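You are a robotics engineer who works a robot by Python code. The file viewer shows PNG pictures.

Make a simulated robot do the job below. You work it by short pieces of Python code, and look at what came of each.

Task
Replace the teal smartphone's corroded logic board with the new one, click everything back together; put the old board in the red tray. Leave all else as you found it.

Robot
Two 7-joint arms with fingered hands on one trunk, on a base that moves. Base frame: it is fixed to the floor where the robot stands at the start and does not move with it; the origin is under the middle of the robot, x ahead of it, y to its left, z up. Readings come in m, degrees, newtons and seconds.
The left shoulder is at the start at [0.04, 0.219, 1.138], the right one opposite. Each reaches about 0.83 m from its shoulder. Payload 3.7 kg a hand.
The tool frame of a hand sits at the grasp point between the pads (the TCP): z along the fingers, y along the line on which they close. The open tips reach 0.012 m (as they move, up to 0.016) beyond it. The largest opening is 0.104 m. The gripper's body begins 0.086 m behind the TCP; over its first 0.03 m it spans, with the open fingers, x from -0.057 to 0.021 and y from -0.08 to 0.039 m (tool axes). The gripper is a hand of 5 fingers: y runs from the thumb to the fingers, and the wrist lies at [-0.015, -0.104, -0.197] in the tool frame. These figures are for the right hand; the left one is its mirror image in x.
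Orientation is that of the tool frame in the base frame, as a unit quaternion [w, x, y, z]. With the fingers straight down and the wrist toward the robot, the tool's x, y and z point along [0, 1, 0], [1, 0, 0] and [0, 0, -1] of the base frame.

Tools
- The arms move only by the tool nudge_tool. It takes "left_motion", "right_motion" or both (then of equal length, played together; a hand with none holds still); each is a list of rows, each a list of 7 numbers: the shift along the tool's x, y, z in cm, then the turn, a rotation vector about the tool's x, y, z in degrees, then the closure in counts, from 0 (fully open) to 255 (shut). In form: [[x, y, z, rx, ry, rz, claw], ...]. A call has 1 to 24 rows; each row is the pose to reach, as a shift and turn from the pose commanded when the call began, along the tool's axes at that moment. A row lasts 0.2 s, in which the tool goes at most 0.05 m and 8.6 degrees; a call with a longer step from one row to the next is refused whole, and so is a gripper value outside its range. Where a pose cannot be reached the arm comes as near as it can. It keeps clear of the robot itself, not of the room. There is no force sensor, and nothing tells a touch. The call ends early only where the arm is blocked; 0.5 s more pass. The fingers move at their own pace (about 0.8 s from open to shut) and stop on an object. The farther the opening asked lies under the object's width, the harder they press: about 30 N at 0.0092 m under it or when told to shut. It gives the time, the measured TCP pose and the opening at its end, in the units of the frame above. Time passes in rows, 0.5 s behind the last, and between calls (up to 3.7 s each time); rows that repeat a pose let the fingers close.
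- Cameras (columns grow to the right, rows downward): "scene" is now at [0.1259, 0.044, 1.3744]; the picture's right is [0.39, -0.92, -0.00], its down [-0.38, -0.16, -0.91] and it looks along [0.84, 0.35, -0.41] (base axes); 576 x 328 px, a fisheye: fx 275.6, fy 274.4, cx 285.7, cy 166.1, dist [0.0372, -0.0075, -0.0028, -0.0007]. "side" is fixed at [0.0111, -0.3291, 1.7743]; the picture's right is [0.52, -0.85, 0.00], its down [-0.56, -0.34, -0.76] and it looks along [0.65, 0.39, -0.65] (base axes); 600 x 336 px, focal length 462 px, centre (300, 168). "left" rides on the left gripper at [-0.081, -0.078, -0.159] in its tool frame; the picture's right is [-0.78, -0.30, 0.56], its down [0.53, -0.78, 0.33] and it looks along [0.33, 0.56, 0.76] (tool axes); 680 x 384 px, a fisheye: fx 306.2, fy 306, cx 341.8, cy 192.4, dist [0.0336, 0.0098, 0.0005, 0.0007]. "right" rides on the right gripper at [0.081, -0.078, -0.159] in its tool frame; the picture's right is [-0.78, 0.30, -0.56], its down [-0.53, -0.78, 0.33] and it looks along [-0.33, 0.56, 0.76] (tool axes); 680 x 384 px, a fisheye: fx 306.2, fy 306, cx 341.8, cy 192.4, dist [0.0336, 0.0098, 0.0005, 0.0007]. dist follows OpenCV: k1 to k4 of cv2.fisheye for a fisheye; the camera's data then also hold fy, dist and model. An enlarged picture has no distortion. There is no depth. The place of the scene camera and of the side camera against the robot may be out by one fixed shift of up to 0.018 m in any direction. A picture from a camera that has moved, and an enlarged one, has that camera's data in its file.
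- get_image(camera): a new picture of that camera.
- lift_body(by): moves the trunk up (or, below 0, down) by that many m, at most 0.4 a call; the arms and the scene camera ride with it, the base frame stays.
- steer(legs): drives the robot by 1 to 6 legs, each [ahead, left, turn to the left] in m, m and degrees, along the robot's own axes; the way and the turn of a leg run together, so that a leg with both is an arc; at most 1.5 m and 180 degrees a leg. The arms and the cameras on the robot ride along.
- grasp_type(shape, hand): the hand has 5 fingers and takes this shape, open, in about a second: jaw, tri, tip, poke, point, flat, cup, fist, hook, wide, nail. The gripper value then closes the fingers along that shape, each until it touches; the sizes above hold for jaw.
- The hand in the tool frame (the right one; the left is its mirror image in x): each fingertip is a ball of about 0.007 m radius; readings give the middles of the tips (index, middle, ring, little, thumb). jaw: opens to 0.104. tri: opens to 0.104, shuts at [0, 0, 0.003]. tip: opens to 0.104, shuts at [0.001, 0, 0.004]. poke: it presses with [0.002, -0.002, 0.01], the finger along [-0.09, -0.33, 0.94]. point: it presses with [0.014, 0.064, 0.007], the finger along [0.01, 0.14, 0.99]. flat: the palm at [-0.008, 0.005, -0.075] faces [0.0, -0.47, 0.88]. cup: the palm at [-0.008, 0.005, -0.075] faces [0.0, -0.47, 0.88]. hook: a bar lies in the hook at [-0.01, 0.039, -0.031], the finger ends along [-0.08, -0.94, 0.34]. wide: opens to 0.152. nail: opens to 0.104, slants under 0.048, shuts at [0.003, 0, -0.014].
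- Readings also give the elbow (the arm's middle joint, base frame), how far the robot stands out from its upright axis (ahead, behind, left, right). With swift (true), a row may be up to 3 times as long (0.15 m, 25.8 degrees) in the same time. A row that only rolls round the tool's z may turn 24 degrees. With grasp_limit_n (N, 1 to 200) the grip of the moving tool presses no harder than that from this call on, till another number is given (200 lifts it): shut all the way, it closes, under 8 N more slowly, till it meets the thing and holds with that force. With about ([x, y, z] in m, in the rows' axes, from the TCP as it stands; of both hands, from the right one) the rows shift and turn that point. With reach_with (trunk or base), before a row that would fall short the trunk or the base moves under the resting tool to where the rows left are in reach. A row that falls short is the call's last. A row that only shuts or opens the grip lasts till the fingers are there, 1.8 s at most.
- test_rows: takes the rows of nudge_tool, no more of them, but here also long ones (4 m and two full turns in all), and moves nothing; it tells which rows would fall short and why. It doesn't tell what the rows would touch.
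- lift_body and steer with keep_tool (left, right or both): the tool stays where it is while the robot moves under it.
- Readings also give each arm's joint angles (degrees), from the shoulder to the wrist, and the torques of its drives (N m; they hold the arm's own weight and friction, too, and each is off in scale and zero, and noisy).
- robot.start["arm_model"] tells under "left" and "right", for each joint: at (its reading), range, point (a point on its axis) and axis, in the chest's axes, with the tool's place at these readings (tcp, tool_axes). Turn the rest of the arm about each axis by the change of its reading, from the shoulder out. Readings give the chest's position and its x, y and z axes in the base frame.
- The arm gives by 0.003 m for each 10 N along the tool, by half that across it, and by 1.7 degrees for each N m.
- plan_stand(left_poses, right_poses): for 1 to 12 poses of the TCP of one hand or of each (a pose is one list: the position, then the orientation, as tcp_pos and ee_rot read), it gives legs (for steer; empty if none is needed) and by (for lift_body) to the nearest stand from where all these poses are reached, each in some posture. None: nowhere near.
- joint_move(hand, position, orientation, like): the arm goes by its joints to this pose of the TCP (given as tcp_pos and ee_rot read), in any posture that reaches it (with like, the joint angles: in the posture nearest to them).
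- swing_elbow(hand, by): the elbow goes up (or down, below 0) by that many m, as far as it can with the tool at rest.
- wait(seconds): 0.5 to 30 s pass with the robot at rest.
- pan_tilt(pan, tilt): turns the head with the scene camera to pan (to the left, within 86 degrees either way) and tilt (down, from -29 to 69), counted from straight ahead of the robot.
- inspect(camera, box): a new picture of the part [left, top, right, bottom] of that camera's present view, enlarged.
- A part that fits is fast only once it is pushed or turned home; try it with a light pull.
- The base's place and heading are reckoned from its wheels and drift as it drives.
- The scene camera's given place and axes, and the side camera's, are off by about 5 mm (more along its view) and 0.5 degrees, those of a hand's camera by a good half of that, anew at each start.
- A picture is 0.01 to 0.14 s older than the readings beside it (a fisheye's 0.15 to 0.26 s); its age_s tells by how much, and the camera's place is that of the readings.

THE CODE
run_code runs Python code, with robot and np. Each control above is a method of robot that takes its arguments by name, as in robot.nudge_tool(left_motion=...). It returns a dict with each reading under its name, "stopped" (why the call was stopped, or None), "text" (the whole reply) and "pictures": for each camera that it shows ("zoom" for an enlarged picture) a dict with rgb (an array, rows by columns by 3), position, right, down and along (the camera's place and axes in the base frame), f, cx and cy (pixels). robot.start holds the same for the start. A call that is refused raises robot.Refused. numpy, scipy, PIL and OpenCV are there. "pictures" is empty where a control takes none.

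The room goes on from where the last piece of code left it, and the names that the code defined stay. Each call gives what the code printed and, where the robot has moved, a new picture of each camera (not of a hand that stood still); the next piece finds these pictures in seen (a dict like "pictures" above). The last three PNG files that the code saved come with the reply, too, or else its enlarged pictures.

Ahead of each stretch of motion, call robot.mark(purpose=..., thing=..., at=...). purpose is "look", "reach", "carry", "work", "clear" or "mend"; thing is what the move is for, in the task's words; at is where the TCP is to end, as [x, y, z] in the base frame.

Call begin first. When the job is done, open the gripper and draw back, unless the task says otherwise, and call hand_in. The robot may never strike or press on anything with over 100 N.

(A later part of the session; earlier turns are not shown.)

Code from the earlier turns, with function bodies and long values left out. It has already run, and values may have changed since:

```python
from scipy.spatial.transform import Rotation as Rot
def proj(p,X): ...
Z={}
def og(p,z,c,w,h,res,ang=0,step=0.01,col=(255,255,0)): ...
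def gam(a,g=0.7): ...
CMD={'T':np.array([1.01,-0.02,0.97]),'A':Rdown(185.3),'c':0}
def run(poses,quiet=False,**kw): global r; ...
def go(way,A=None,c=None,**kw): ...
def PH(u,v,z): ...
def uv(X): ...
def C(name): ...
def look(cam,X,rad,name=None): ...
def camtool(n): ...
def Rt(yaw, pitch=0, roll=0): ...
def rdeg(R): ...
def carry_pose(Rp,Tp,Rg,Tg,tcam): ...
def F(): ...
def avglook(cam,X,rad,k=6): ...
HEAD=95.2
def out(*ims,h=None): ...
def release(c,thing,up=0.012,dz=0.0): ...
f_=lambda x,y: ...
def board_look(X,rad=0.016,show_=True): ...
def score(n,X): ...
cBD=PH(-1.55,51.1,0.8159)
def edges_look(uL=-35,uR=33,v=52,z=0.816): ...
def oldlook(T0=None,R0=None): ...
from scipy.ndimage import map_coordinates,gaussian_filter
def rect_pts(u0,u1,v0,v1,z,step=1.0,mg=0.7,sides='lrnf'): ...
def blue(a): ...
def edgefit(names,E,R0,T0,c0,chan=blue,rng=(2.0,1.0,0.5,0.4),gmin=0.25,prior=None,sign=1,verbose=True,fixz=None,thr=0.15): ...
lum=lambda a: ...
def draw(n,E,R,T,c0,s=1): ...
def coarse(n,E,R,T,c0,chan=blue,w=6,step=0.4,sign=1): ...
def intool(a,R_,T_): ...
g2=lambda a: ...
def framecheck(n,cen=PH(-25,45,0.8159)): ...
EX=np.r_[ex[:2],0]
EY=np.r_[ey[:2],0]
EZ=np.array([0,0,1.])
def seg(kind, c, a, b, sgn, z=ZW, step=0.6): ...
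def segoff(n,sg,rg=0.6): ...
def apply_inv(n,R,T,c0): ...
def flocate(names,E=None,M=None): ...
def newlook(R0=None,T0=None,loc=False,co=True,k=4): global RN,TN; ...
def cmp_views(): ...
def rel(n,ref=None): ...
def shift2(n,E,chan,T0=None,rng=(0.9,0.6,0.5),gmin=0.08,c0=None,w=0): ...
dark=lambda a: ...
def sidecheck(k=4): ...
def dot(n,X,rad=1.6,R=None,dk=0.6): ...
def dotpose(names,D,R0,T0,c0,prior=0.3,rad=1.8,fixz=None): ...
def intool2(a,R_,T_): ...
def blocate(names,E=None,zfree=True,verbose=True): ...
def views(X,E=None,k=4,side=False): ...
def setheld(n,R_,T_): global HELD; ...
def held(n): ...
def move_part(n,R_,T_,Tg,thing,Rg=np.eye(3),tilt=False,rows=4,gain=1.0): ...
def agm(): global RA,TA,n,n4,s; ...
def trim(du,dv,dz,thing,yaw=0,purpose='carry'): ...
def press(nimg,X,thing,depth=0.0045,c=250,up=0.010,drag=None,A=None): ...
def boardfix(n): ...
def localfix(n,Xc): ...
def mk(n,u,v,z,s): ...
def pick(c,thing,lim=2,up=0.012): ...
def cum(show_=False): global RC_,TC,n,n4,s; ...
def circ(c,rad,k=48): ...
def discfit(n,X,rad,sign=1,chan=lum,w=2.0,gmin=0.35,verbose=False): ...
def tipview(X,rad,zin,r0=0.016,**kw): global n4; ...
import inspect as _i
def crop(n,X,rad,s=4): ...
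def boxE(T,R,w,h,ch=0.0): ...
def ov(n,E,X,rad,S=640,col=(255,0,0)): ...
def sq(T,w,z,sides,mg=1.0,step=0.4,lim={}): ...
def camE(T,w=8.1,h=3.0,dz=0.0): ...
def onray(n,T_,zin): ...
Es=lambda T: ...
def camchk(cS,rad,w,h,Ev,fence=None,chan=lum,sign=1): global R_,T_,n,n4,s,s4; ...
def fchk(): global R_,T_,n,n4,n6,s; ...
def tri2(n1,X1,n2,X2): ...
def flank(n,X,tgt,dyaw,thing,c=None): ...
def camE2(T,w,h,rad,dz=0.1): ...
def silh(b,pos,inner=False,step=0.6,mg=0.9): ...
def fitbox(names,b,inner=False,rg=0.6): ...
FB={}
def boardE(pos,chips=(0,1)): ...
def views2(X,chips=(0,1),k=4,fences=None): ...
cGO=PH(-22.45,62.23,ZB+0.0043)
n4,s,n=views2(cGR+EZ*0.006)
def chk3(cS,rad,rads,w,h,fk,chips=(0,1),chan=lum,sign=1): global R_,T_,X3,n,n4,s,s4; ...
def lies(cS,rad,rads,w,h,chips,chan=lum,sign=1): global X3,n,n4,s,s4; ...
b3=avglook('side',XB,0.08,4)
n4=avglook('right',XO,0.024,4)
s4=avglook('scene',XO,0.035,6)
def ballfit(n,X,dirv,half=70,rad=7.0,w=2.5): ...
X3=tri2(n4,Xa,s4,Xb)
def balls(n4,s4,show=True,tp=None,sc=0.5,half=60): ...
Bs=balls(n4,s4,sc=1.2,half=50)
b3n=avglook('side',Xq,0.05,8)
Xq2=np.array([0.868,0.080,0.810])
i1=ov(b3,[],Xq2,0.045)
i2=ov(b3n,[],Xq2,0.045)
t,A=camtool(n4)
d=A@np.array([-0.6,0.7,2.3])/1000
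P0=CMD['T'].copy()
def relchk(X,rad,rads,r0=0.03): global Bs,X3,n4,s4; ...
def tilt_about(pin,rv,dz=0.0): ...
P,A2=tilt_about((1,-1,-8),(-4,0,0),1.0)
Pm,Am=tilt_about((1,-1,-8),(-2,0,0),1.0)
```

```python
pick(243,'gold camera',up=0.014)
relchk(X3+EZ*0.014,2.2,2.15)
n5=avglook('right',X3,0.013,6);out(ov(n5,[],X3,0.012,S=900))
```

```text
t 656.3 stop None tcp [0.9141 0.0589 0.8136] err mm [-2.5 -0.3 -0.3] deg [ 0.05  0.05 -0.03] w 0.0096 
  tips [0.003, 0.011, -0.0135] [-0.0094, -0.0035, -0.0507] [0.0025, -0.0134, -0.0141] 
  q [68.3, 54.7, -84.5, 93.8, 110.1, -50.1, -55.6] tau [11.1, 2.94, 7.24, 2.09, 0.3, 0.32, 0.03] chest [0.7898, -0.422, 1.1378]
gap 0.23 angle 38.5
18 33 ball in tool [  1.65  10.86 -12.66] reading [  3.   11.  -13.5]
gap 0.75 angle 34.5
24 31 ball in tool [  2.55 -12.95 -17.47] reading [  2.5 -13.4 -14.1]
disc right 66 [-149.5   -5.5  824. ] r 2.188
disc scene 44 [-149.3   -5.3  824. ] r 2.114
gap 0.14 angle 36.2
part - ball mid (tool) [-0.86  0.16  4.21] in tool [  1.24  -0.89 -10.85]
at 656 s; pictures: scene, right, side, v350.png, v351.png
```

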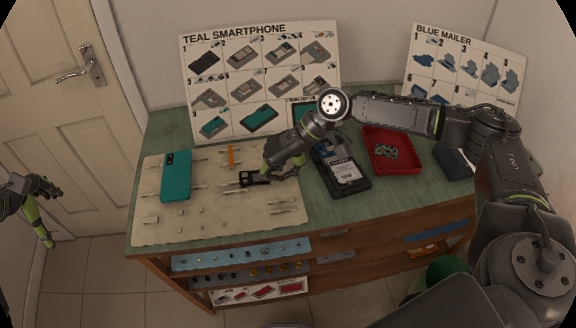

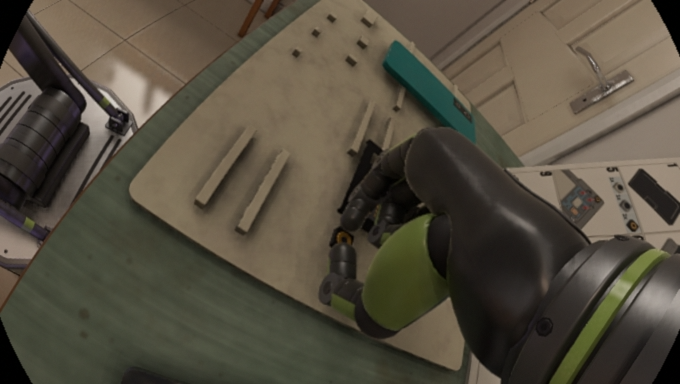

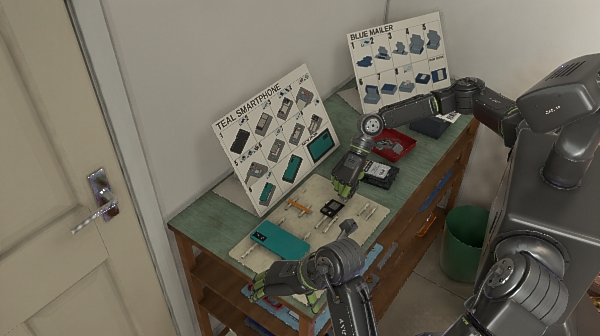

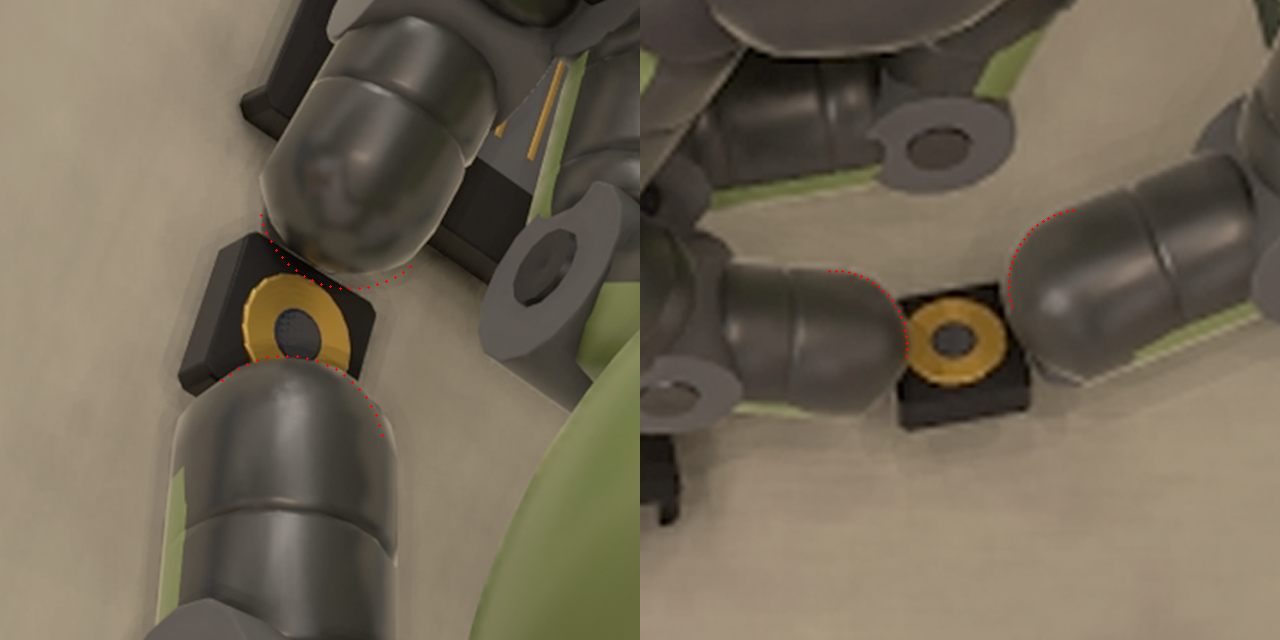

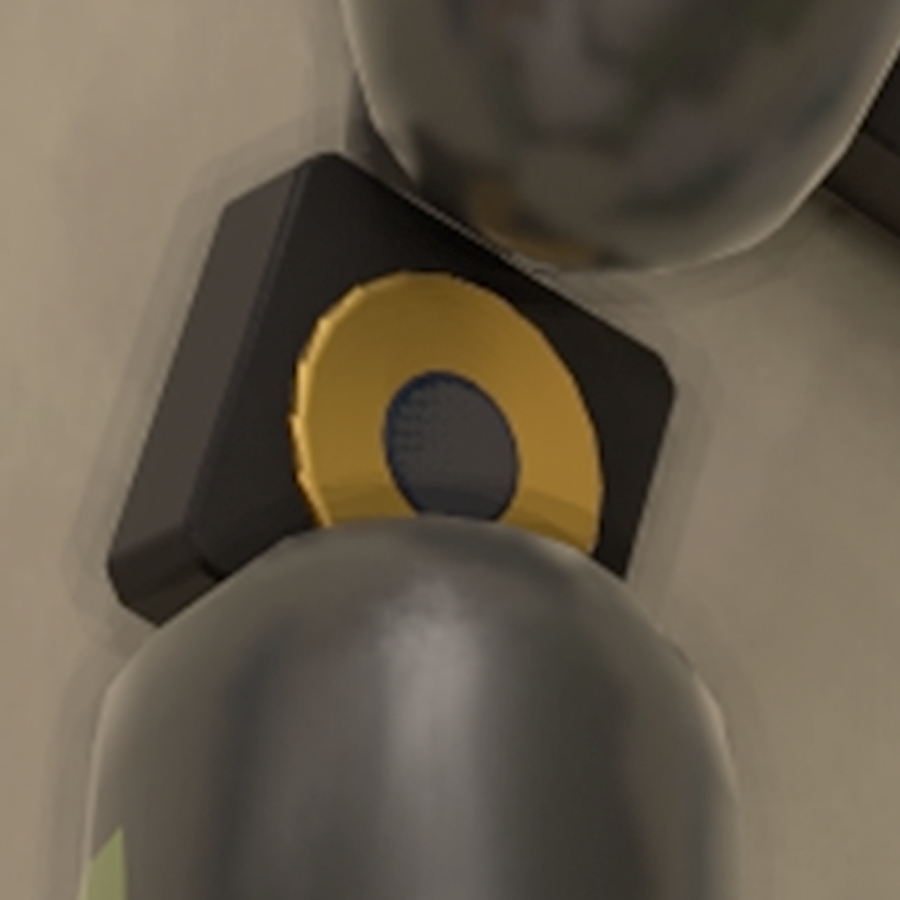

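```python
def goldE(T,w=13.0,h=4.3,dz=0.4):
    a=w/2-1.1
    return sq(T,w,-h,'n',step=0.3,mg=1.1)+sq(T,w,-h,'r',step=0.25,lim={'r':(-a,-a+1.2)})+sq(T,w,-dz,'l',step=0.25,lim={'l':(a-2.2,a)})+sq(T,w,-dz,'l',step=0.25,lim={'l':(-a,-a+1.0)})+sq(T,w,-dz,'f',step=0.25,lim={'f':(-a,-a+4.5)})+[e for e in circ(T,2.19,48) if (e[1]@(EX*0.83+EY*0.56))<0.6]
for h in (4.0,4.3,4.6):
    E=goldE(X3,13.0,h);R_,T_=edgefit([n5],E,Rot.from_euler('z',-8.6,degrees=True).as_matrix(),X3,X3,lum,(0.6,0.4,0.3),0.03,prior=3,sign=1,fixz=X3[2],thr=0.08)
E=goldE(X3);R_,T_=edgefit([n5],E,Rot.from_euler('z',-8.6,degrees=True).as_matrix(),X3,X3,lum,(0.6,0.4,0.3),0.03,prior=3,sign=1,fixz=X3[2],thr=0.08)
out(ov(n5,[((e[0]-X3)@R_.T+T_,e[1]) for e in E],X3,0.012))
yw=rdeg(R_)[2];Rq=Rot.from_euler('z',yw,degrees=True).as_matrix();setheld(n5,Rq,T_)
A2=Rt(176.7-yw);t,A=camtool(n5);Rg=A2@CMD['A'].T@Rq;print(rdeg(Rg))
P,A2=carry_pose(Rq,T_,Rg,cGO+(EX*-0.2+EY*-1.5+EZ*6.5)/1000,t);print(P)
robot.mark(purpose='carry',thing='gold camera',at=[float(x) for x in P])
P0=CMD['T'].copy()
go([[P0[0]+0.01,P0[1]+0.005,0.842],[P[0]-0.012,P[1]-0.005,0.842],P],A2,n=14,rad=0.02)
def chk4(X):
    global n4,s,n,s4,X3,R_,T_
    n4,s,n=views2(X,(0,));s4=avglook('scene',X,0.02,8)
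    R_,T_=held(n4)
    Xa=discfit(n4,T_,2.19,w=1.5,verbose=True);Xb=discfit(s4,T_,2.1,w=2.5,verbose=True);X3=tri2(n4,Xa,s4,Xb);print('part-seat',np.round(uv(X3)-uv(cGO),2),rdeg(R_));intool2(n4,R_,X3)
    R2,T2=edgefit([n4],goldE(X3),R_,X3,X3,lum,(0.5,0.4,0.3),0.03,prior=3,sign=0,fixz=X3[2])
    out(ov(n4,[],X-EZ*0.002,0.016),ov(s4,boxE(X3,R_,13,4.3)+silh(FB['gold'][1],C(s4)['position']),X-EZ*0.001,0.018),draw(n,boardE(C(n)['position']),np.eye(3),cBD,cBD,1),h=640)
chk4(cGO+EZ*0.004)
```

```text
edgefit 109 pts, inl 78 centre [-149.2   -5.9  824.3] moved [ 0.1 -0.2  0. ] rot [ 0.1 -0.7 -7. ] res 0.025
edgefit 109 pts, inl 101 centre [-149.3   -5.7  824.3] moved [0. 0. 0.] rot [-1.5 -0.3 -6.8] res 0.025
edgefit 99 pts, inl 85 centre [-149.2   -5.5  824.3] moved [0.1 0.2 0. ] rot [-4.6  1.6 -6.2] res 0.013
edgefit 109 pts, inl 101 centre [-149.3   -5.7  824.3] moved [0. 0. 0.] rot [-1.5 -0.3 -6.8] res 0.025
[ 0. -4.  0.]
[1.0398 0.1327 0.8161]
t 659.3 stop None tcp [1.0372 0.1325 0.8144] err mm [-2.6 -0.2 -1.7] deg [ 0.07  0.41 -0.1 ] w 0.0096 
  tips [0.003, 0.011, -0.0135] [-0.0094, -0.0035, -0.0507] [0.0025, -0.0134, -0.0141] 
  q [70.4, 50.6, -79.6, 62.0, 119.1, -73.2, -84.9] tau [12.23, 3.44, 6.34, 1.38, 0.46, 0.09, 0.01] chest [0.7901, -0.4233, 1.1373]
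right board refine [0.6 0.1 0.7] [-0.3  0.  -0. ]
scene board refine [ 1.9 -1.3  0. ] [-0.   0.   0.1]
disc right 64 [-25.3  62.9 827.2] r 2.175
disc scene 25 [-24.1  63.1 827.2] r 2.295
gap 0.13 angle 47.3
part-seat [-2.2  0.   8.1] [ 0.4 -3.8 -0. ]
centre in tool [  1.81  -1.56 -11.99] u axis [ 0.003 -0.998 -0.069] v axis [-1.    -0.003 -0.   ]
edgefit 101 pts, inl 95 centre [-24.7  62.3 828.3] moved [0.  0.1 0. ] rot [ 1.2 -3.7 -0.1] res 0.017
at 659 s; pictures: scene, right, side, v352.png, v353.png
```

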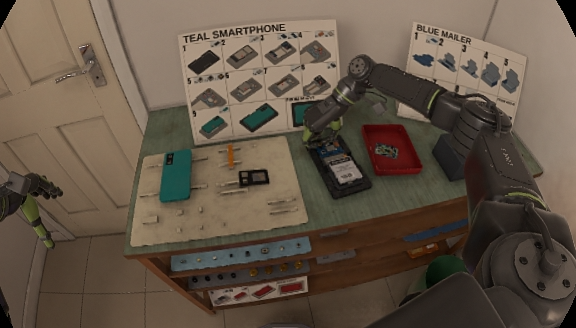

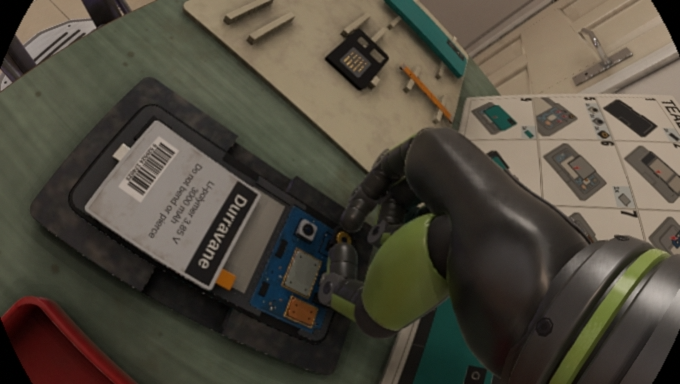

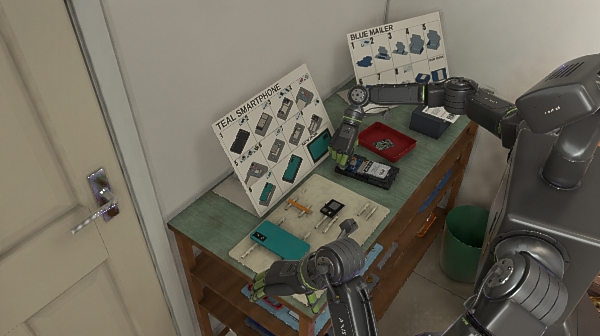

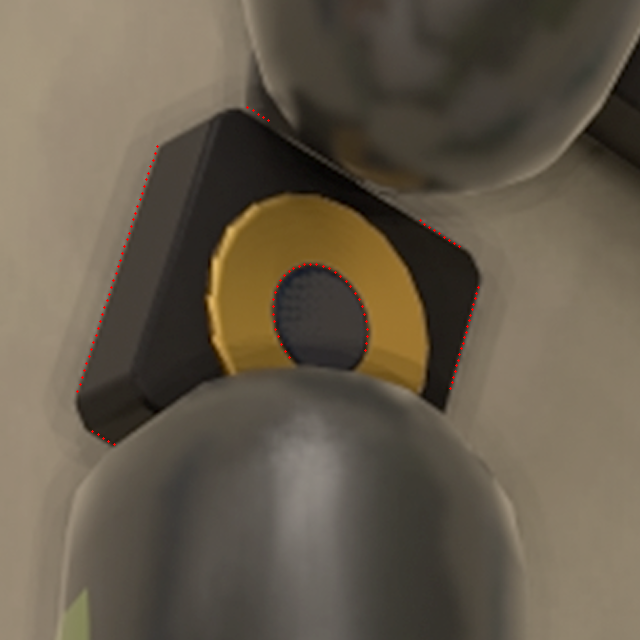

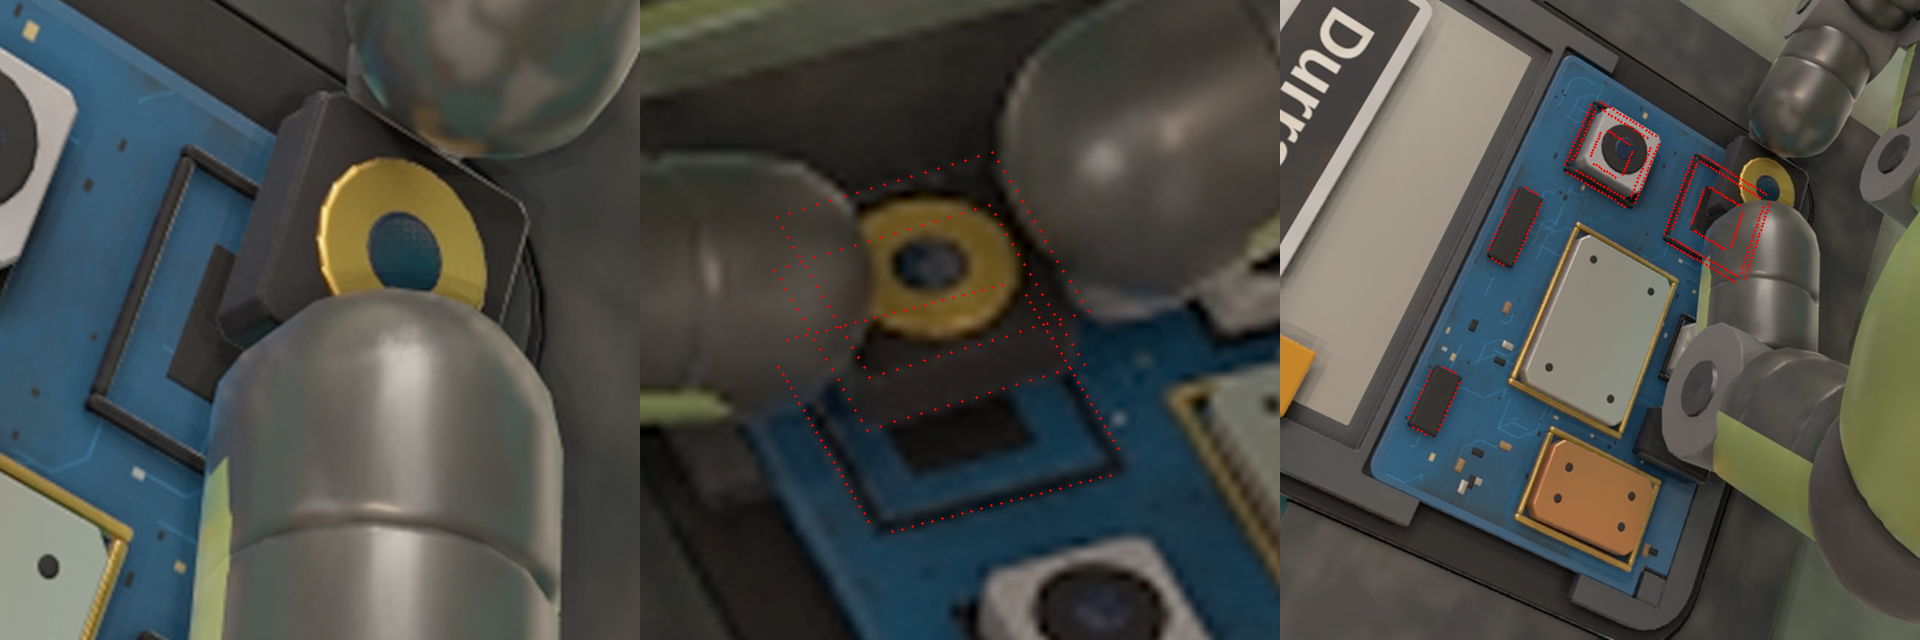

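```python
yel=lambda im:(im[...,0].astype(float)+im[...,1]-2.0*im[...,2])/np.maximum(im.sum(-1),30)*12
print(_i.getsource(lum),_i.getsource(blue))
Xa=discfit(n4,X3,2.19,w=1,verbose=True,chan=yel);Xb=discfit(s4,X3,2.1,w=1.5,verbose=True,chan=yel);X3=tri2(n4,Xa,s4,Xb);print(uv(X3)-uv(cGO))
setheld(n4,R_,X3)
Rg=Rot.from_rotvec(-EY*np.radians(2)).as_matrix()@R_;print(rdeg(Rg))
move_part(n4,R_,X3,cGO+EZ*0.0028,'gold camera',Rg=Rg,tilt=True,gain=0.9);F()
def chk4(X):
    global n4,s,n,s4,X3,R_,T_
    n4,s,n=views2(X,());s4=avglook('scene',X,0.02,8)
    R_,T_=held(n4)
    Xa=discfit(n4,T_,2.19,w=1.5,verbose=True,chan=yel);Xb=discfit(s4,T_,2.1,w=2.0,verbose=True,chan=yel);X3=tri2(n4,Xa,s4,Xb);print('part-seat',np.round(uv(X3)-uv(cGO),2),rdeg(R_));intool2(n4,R_,X3)
    R2,T2=edgefit([n4],goldE(X3),R_,X3,X3,lum,(0.5,0.4,0.3),0.03,prior=3,sign=0,fixz=X3[2])
    out(ov(n4,[],X-EZ*0.002,0.016),ov(s4,boxE(X3,R_,13,4.3)+silh(FB['gold'][1],C(s4)['position']),X-EZ*0.001,0.018),draw(n,boardE(C(n)['position']),np.eye(3),cBD,cBD,1),h=640)
chk4(cGO+EZ*0.001)
```

```text
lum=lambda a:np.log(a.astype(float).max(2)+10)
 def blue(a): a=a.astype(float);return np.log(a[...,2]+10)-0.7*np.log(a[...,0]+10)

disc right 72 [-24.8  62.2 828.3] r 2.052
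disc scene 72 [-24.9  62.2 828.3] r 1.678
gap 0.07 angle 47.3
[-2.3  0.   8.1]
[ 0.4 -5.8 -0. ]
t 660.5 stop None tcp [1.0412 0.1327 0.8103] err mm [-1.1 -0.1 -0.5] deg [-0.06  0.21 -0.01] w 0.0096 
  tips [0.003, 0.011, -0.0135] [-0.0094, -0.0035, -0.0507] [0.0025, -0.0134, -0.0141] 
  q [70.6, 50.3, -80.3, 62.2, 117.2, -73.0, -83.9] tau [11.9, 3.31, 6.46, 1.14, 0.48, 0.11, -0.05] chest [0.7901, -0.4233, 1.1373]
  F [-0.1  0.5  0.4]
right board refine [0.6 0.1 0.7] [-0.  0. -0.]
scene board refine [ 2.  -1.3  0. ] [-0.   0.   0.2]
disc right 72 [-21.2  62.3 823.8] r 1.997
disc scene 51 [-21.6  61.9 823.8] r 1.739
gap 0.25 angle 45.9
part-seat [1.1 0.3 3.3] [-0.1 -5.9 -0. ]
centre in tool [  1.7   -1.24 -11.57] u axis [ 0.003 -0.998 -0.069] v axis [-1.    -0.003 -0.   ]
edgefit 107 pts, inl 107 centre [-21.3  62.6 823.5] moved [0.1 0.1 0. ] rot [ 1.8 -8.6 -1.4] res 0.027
at 661 s; pictures: scene, right, side, v354.png
```

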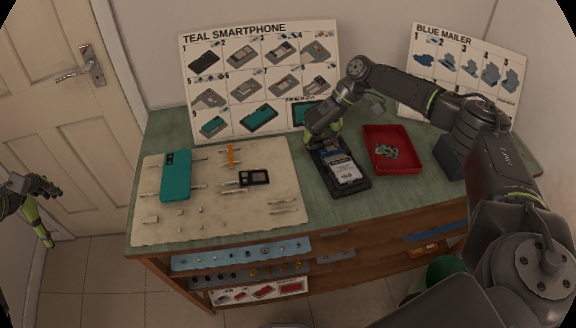

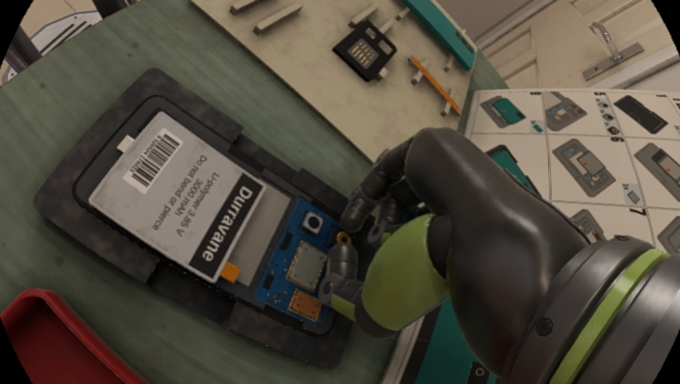

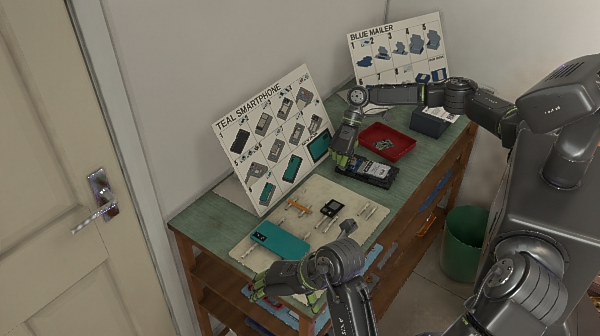

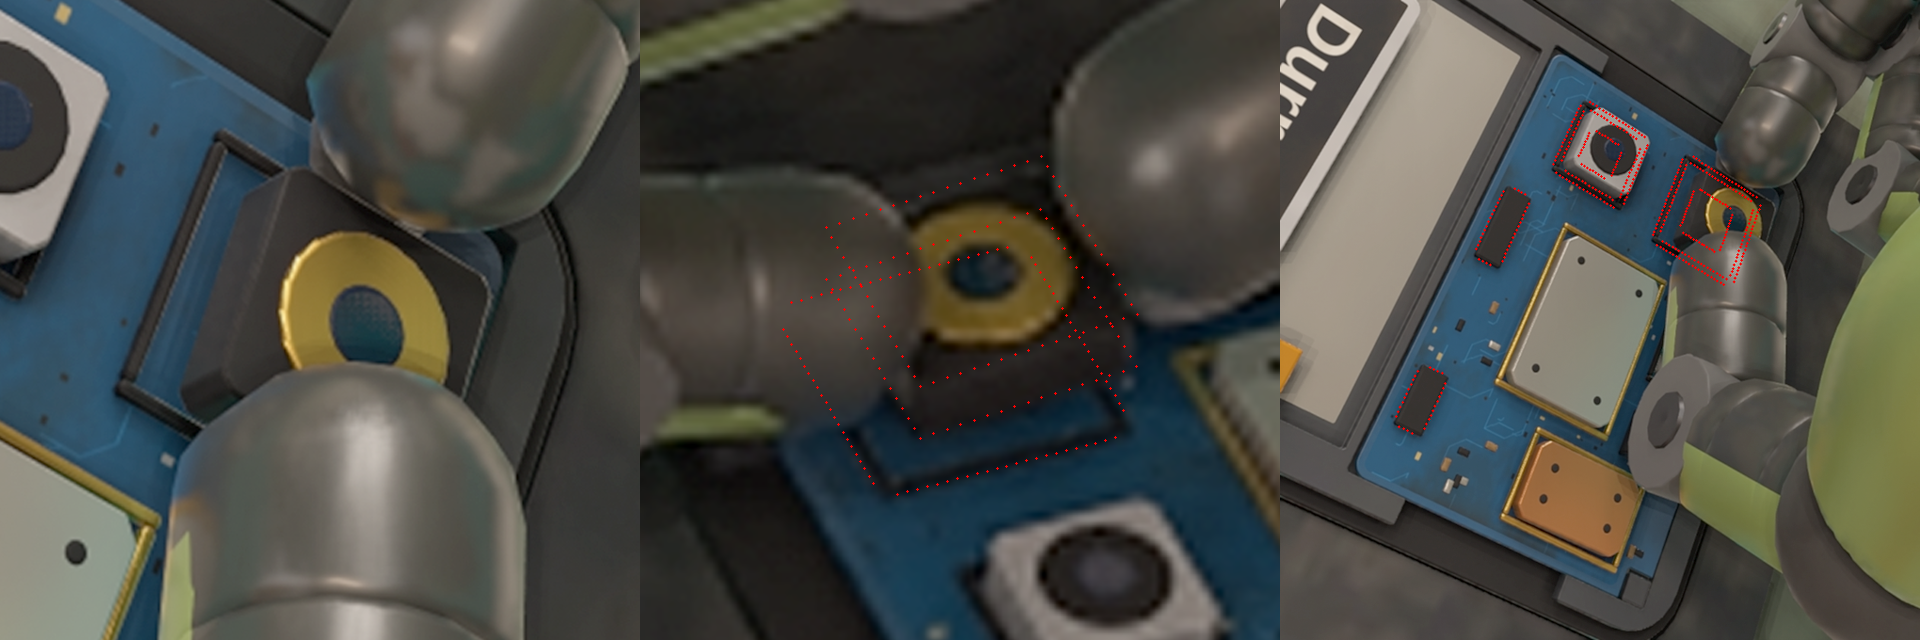

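```python
trim(-1.2,-0.25,-1.7,'gold camera');F()
chk4(cGO+EZ*0.001)
```

```text
t 661.2 stop None tcp [1.0403 0.1318 0.8081] err mm [-0.8 -0.7 -1. ] deg [-0.06  0.21 -0.01] w 0.0096 
  tips [0.003, 0.011, -0.0135] [-0.0094, -0.0035, -0.0507] [0.0025, -0.0134, -0.0141] 
  q [70.5, 50.1, -80.3, 62.0, 117.2, -72.9, -83.9] tau [12.32, 3.49, 6.27, 1.49, 0.52, 0.14, -0.03] chest [0.7901, -0.4234, 1.1373]
  F [-0.3  0.5  0.5]
right board refine [0.4 0.2 0.6] [-0.   0.  -0.1]
scene board refine [ 1.9 -1.4  0. ] [-0.   0.  -0.3]
disc right 72 [-22.1  62.6 820.5] r 2.025
disc scene 51 [-22.1  62.6 820.5] r 1.762
gap 0.05 angle 45.6
part-seat [0.4 0.4 0.3] [-0.1 -5.9  0.1]
centre in tool [  1.69  -1.24 -11.9 ] u axis [ 0.003 -0.998 -0.069] v axis [-1.    -0.003 -0.   ]
edgefit 95 pts, inl 89 centre [-22.   62.7 820.5] moved [0.1 0.1 0. ] rot [-3.7 -3.3  2.3] res 0.018
at 661 s; pictures: scene, side, v355.png
```

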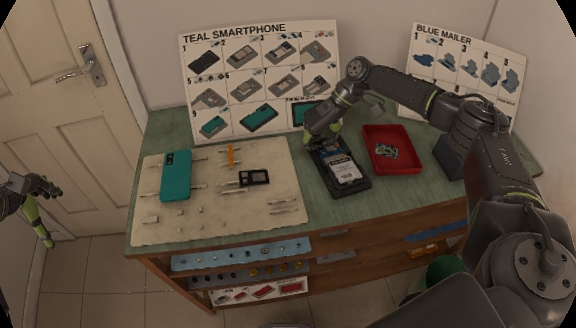

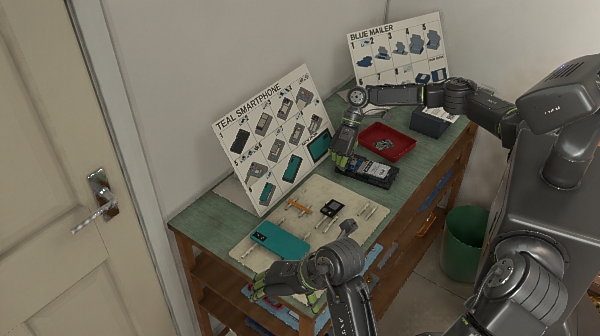

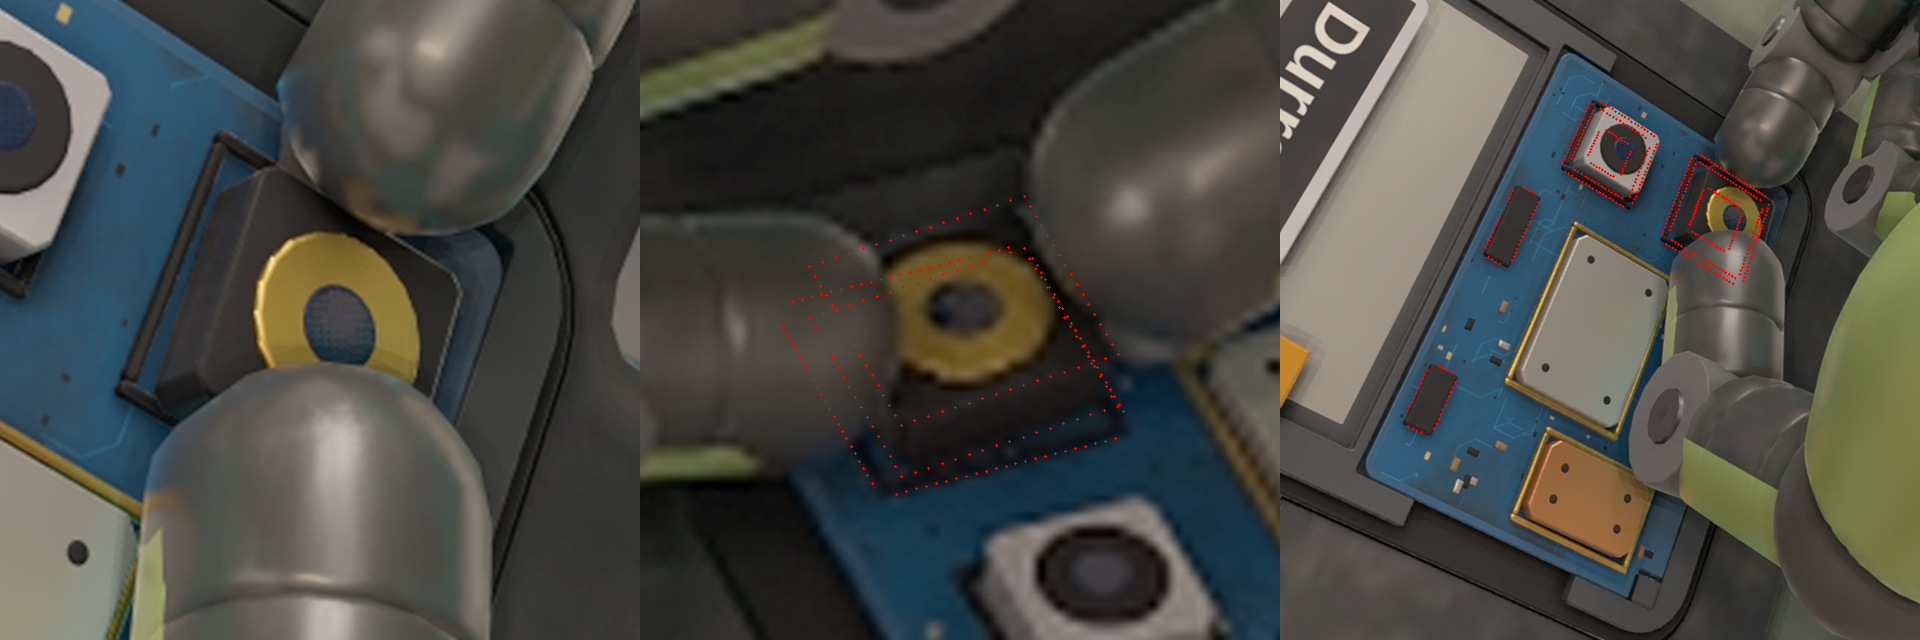

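```python
trim(-0.7,-0.3,0.15,'gold camera');F()
chk4(cGO+EZ*0.001)
```

```text
t 661.7 stop None tcp [1.0399 0.131  0.8087] err mm [-0.5 -1.1 -0.6] deg [-0.06  0.21 -0.01] w 0.0092 
  tips [0.003, 0.011, -0.0135] [-0.0094, -0.0035, -0.0507] [0.0028, -0.0138, -0.0148] 
  q [70.4, 50.2, -80.3, 62.4, 117.1, -72.7, -83.7] tau [12.32, 3.45, 6.51, 1.13, 0.5, -0.05, -0.08] chest [0.7901, -0.4234, 1.1373]
  F [ 0.4 -0.   1.3]
right board refine [ 0.6 -0.4  0.8] [-0.   0.  -0.1]
scene board refine [ 0.1 -0.4  0. ] [ 0.   0.  -0.1]
disc right 62 [-22.6  62.5 820.1] r 2.103
disc scene 22 [-22.8  62.  820.1] r 1.665
gap 0.34 angle 45.6
part-seat [-0.2  0.4 -0.2] [-0.1 -5.8  0.1]
centre in tool [  2.12  -1.87 -11.73] u axis [ 0.003 -0.998 -0.069] v axis [-1.    -0.003 -0.   ]
edgefit 94 pts, inl 83 centre [-22.8  62.7 820. ] moved [-0.1  0.1  0. ] rot [-2.9 -4.7 -0.6] res 0.041
at 662 s; pictures: scene, side, v356.png
```

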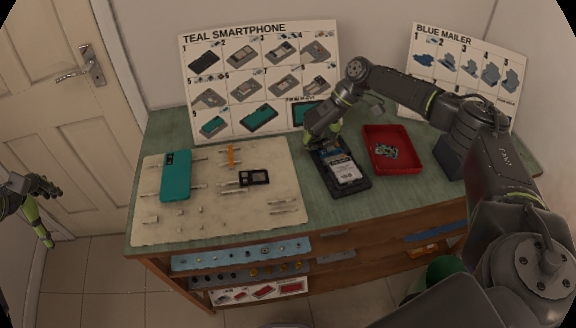

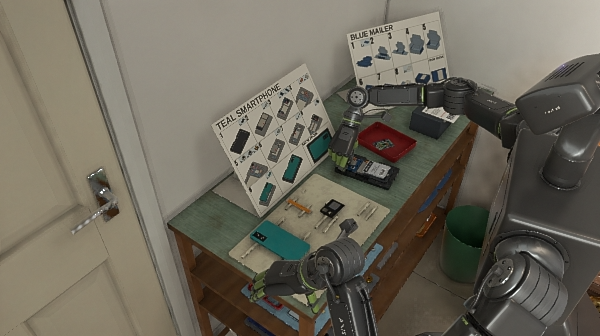

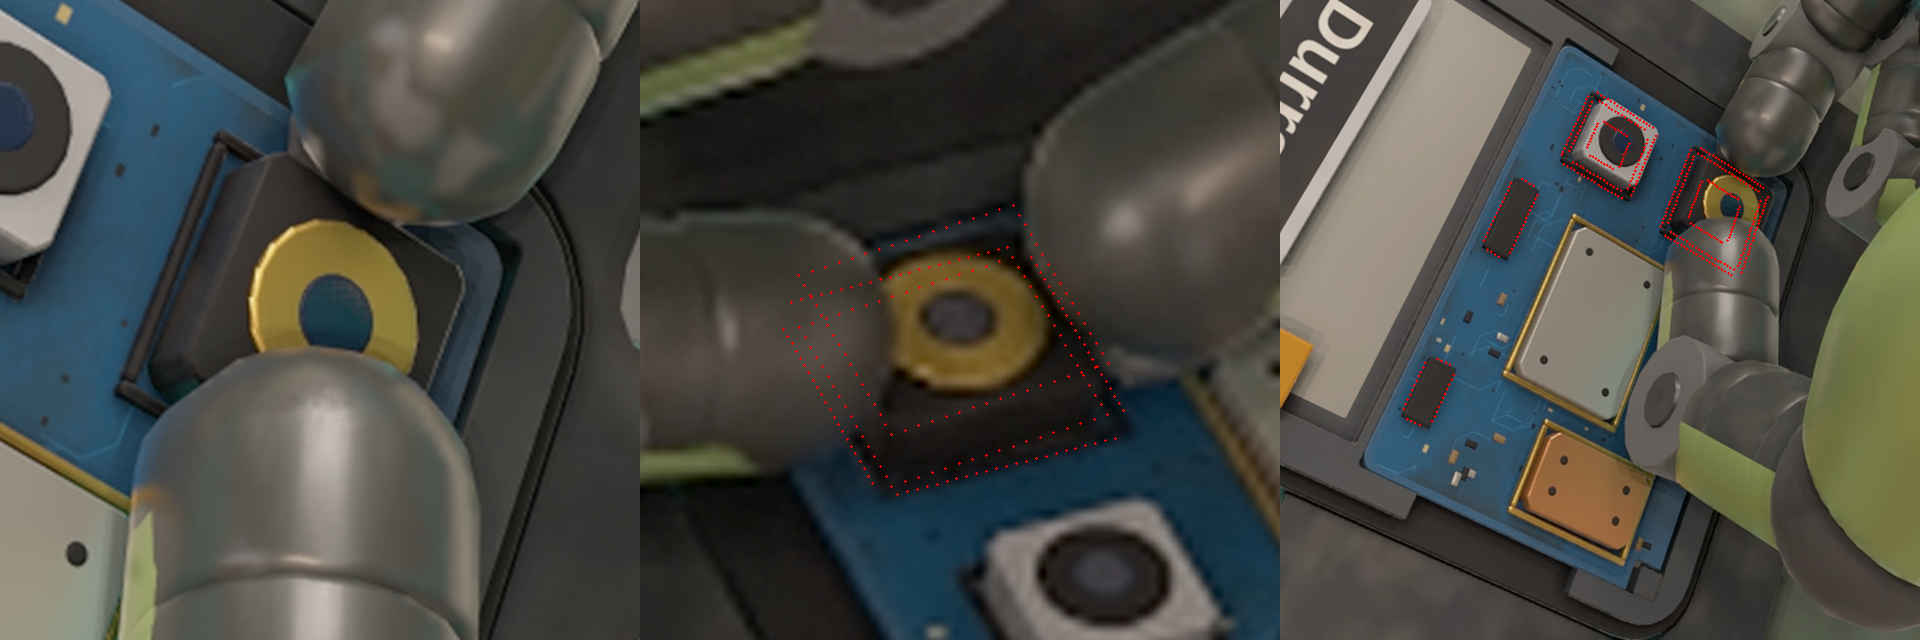

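```python
release(226,'gold camera',up=0.012,dz=0.0003)
n4,s,n=views2(cGO,());s4=avglook('scene',cGO,0.02,8)
Xa=discfit(n4,cGO,2.19,w=1.5,verbose=True,chan=yel);Xb=discfit(s4,cGO,2.0,w=2.0,verbose=True,chan=yel);X3=tri2(n4,Xa,s4,Xb);print('part-seat',np.round(uv(X3)-uv(cGO),2))
out(ov(n4,[],cGO-EZ*0.002,0.014),ov(s4,[],cGO-EZ*0.001,0.018),gam(Z[n]['rgb']),h=640)
```

```text
right board refine [ 0.4 -0.2  0.3] [0.  0.5 0. ]
scene board refine [ 1.7 -2.3  0. ] [ 0.   0.  -0.4]
disc right 56 [-22.6  62.4 820.2] r 2.066
disc scene 29 [-22.9  62.3 820.2] r 1.735
gap 0.0 angle 44.1
part-seat [-0.2  0.4 -0.3]
at 664 s; pictures: scene, right, side, v357.png
```

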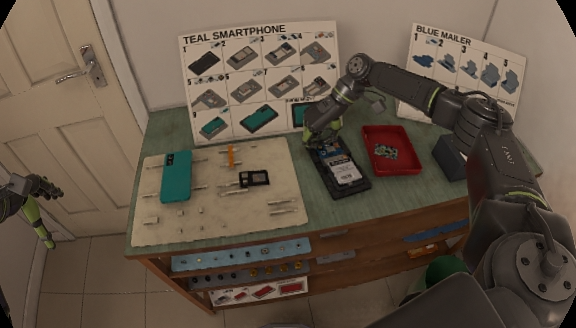

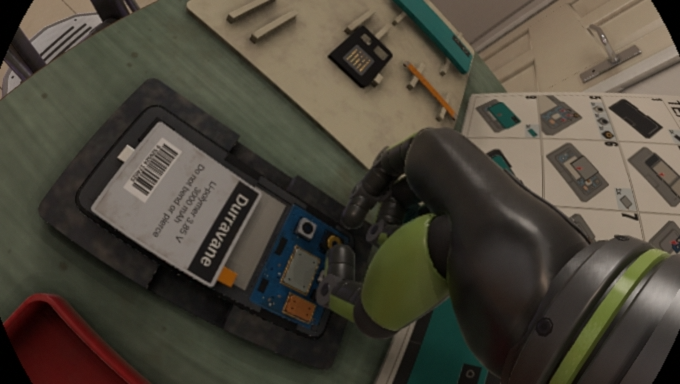

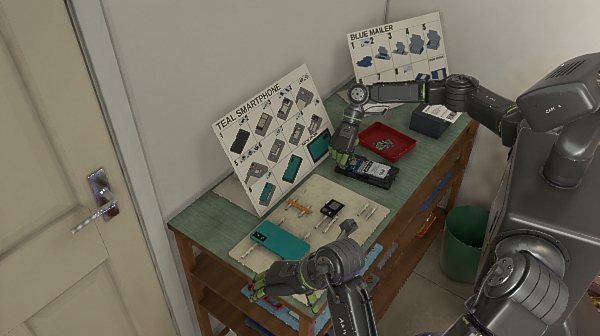

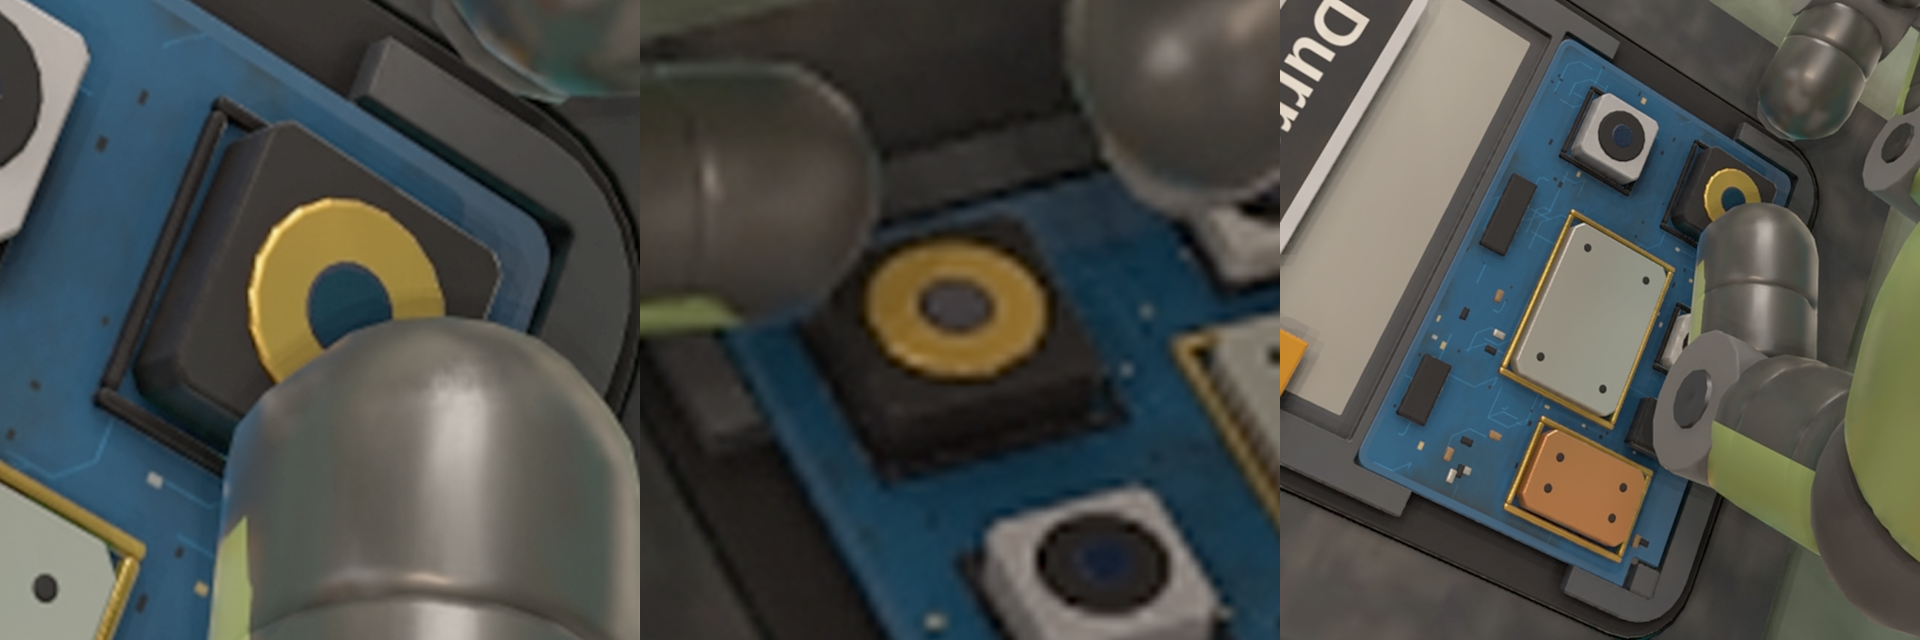

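```python
def gE(T,w,h,dz,dr=0.05,rr=4.85):
    a=w/2-1.1
    return dict(nb=sq(T,w,-h,'n',step=0.3,mg=1.1),nt=sq(T,w,-dz,'n',step=0.3,mg=1.1),lt=sq(T,w,-dz,'l',step=0.3,mg=1.1),ft=sq(T,w,-dz,'f',step=0.25,lim={'f':(-a,-a+2.2)}),rb=sq(T,w,-h,'r',step=0.25,lim={'r':(-a,-a+3)}),rt=sq(T,w,-dz,'r',step=0.25,lim={'r':(-a,-a+2.5)}),
      lens=[e for e in circ(T,2.19,48) if (e[1]@(EX*0.83+EY*0.56))<0.3],ring=[e for e in circ(T-EZ*dr/1000,rr,72) if (e[1]@(EX*0.83+EY*0.56))<-0.1 and e[1]@(EX*0.7-EY*0.7)<0.3])
def offs(n,Ed,R,T,c0,rg=0.4):
    p=C(n);g=gaussian_filter(lum(Z[n]['rgb']),1.0);o={}
    for k,E in Ed.items():
        ds=[]
        for X,N in E:
            s_=np.arange(-rg-.2,rg+.201,0.04);q=proj(p,(X-c0)@R.T+T+(R@N)*s_[:,None]/1000);v=map_coordinates(g,[q[:,1],q[:,0]],order=1,mode='nearest');d=abs(v[10:]-v[:-10]);j=np.argmax(d)
            w=np.clip(d-0.6*d[j],0,None)*(abs(s_[5:-5]-s_[5:-5][j])<0.3);ds.append((w*s_[5:-5]).sum()/w.sum())
        o[k]=round(float(np.median(ds)),2)
    return o
n6=avglook('right',cGO-EZ*0.001,0.013,12)
nm='z2363';t,A=camtool(nm);Xm=discfit(nm,t+A@np.array([1.0,-2.7,-2.0])/1000,2.19,w=1.5,verbose=True);Rm=Rot.from_euler('z',-8.0,degrees=True).as_matrix()
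print('mat ',offs(nm,gE(Xm,13,4.1,0.4),Rm,Xm,Xm))
Xa=discfit(n6,X3,2.19,w=0.5,verbose=True)
print('seat',offs(n6,gE(Xa,13,4.1,0.4),np.eye(3),Xa,Xa))
out(ov(nm,[((e[0]-Xm)@Rm.T+Xm,e[1]) for e in sum(gE(Xm,13,4.1,0.4).values(),[])],Xm,0.012,S=900),ov(n6,sum(gE(Xa,13,4.1,0.4).values(),[]),Xa,0.012,S=900))
```

```text
disc right 52 [-149.7   -5.9  807.8] r 2.19
mat  {'nb': 0.24, 'nt': 0.15, 'lt': -0.17, 'ft': -0.15, 'rb': 0.2, 'rt': 0.17, 'lens': -0.0, 'ring': 0.08}
disc right 49 [-22.7  62.6 819.9] r 2.183
seat {'nb': 0.08, 'nt': 0.16, 'lt': -0.24, 'ft': -0.22, 'rb': 0.06, 'rt': -0.31, 'lens': -0.01, 'ring': 0.04}
at 664 s; pictures: v358.png
```

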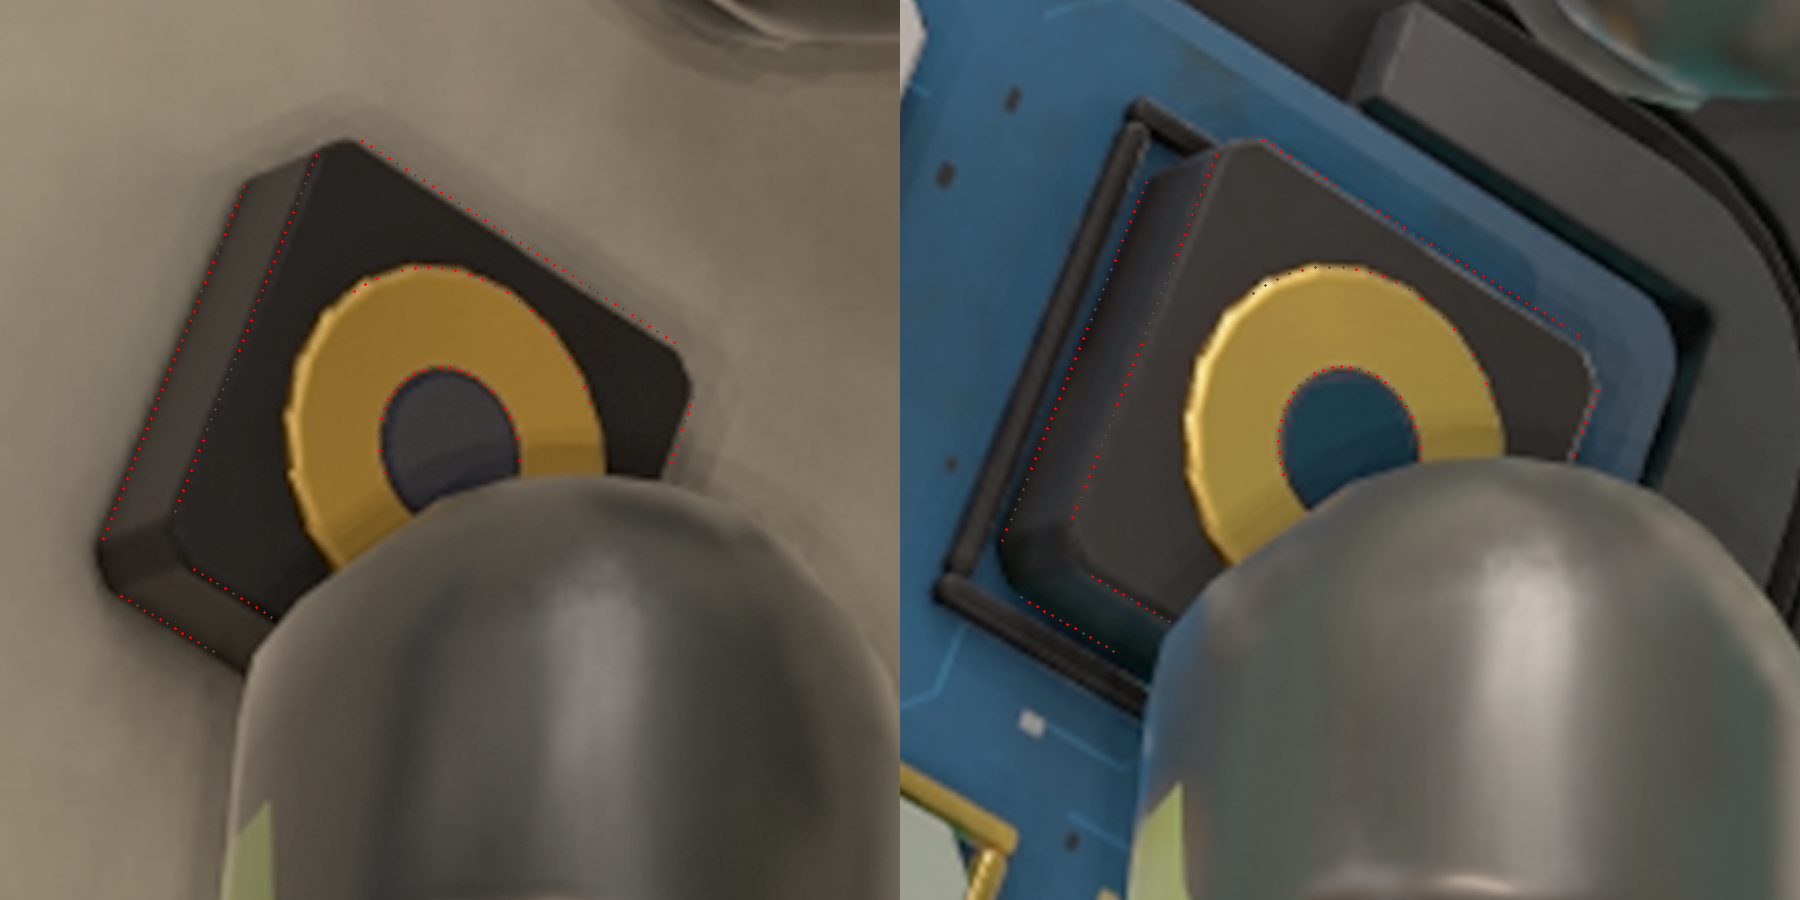

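```python
def boardpos():
    a=look('right',PH(0,30,0.82),0.10);n_=avglook('right',PH(-2,50,0.816),0.046,6);flocate([a,n_])
    E=boardE(C(n_)['position'],());T0=coarse(n_,E,np.eye(3),cBD,cBD,blue,1.2,0.3)
    R,T=edgefit([n_],E,np.eye(3),T0,cBD,blue,(0.7,0.5,0.4),0.2,prior=0.05,fixz=cBD[2]);return n_,R,T
nb_,Rb_,Tb_=boardpos()
out(og(C(nb_),0.8159,PH(-2,51,0.8159),0.076,0.056,0.00005,HEAD,0.005))
```

```text
frame refine [0.1 0.  0. ] [-0.   0.  -0.2]
edgefit 204 pts, inl 172 centre [ -1.2  51.  815.9] moved [ 0.3 -0.1  0. ] rot [0.  0.9 0.3] res 0.032
at 664 s; pictures: v359.png
```

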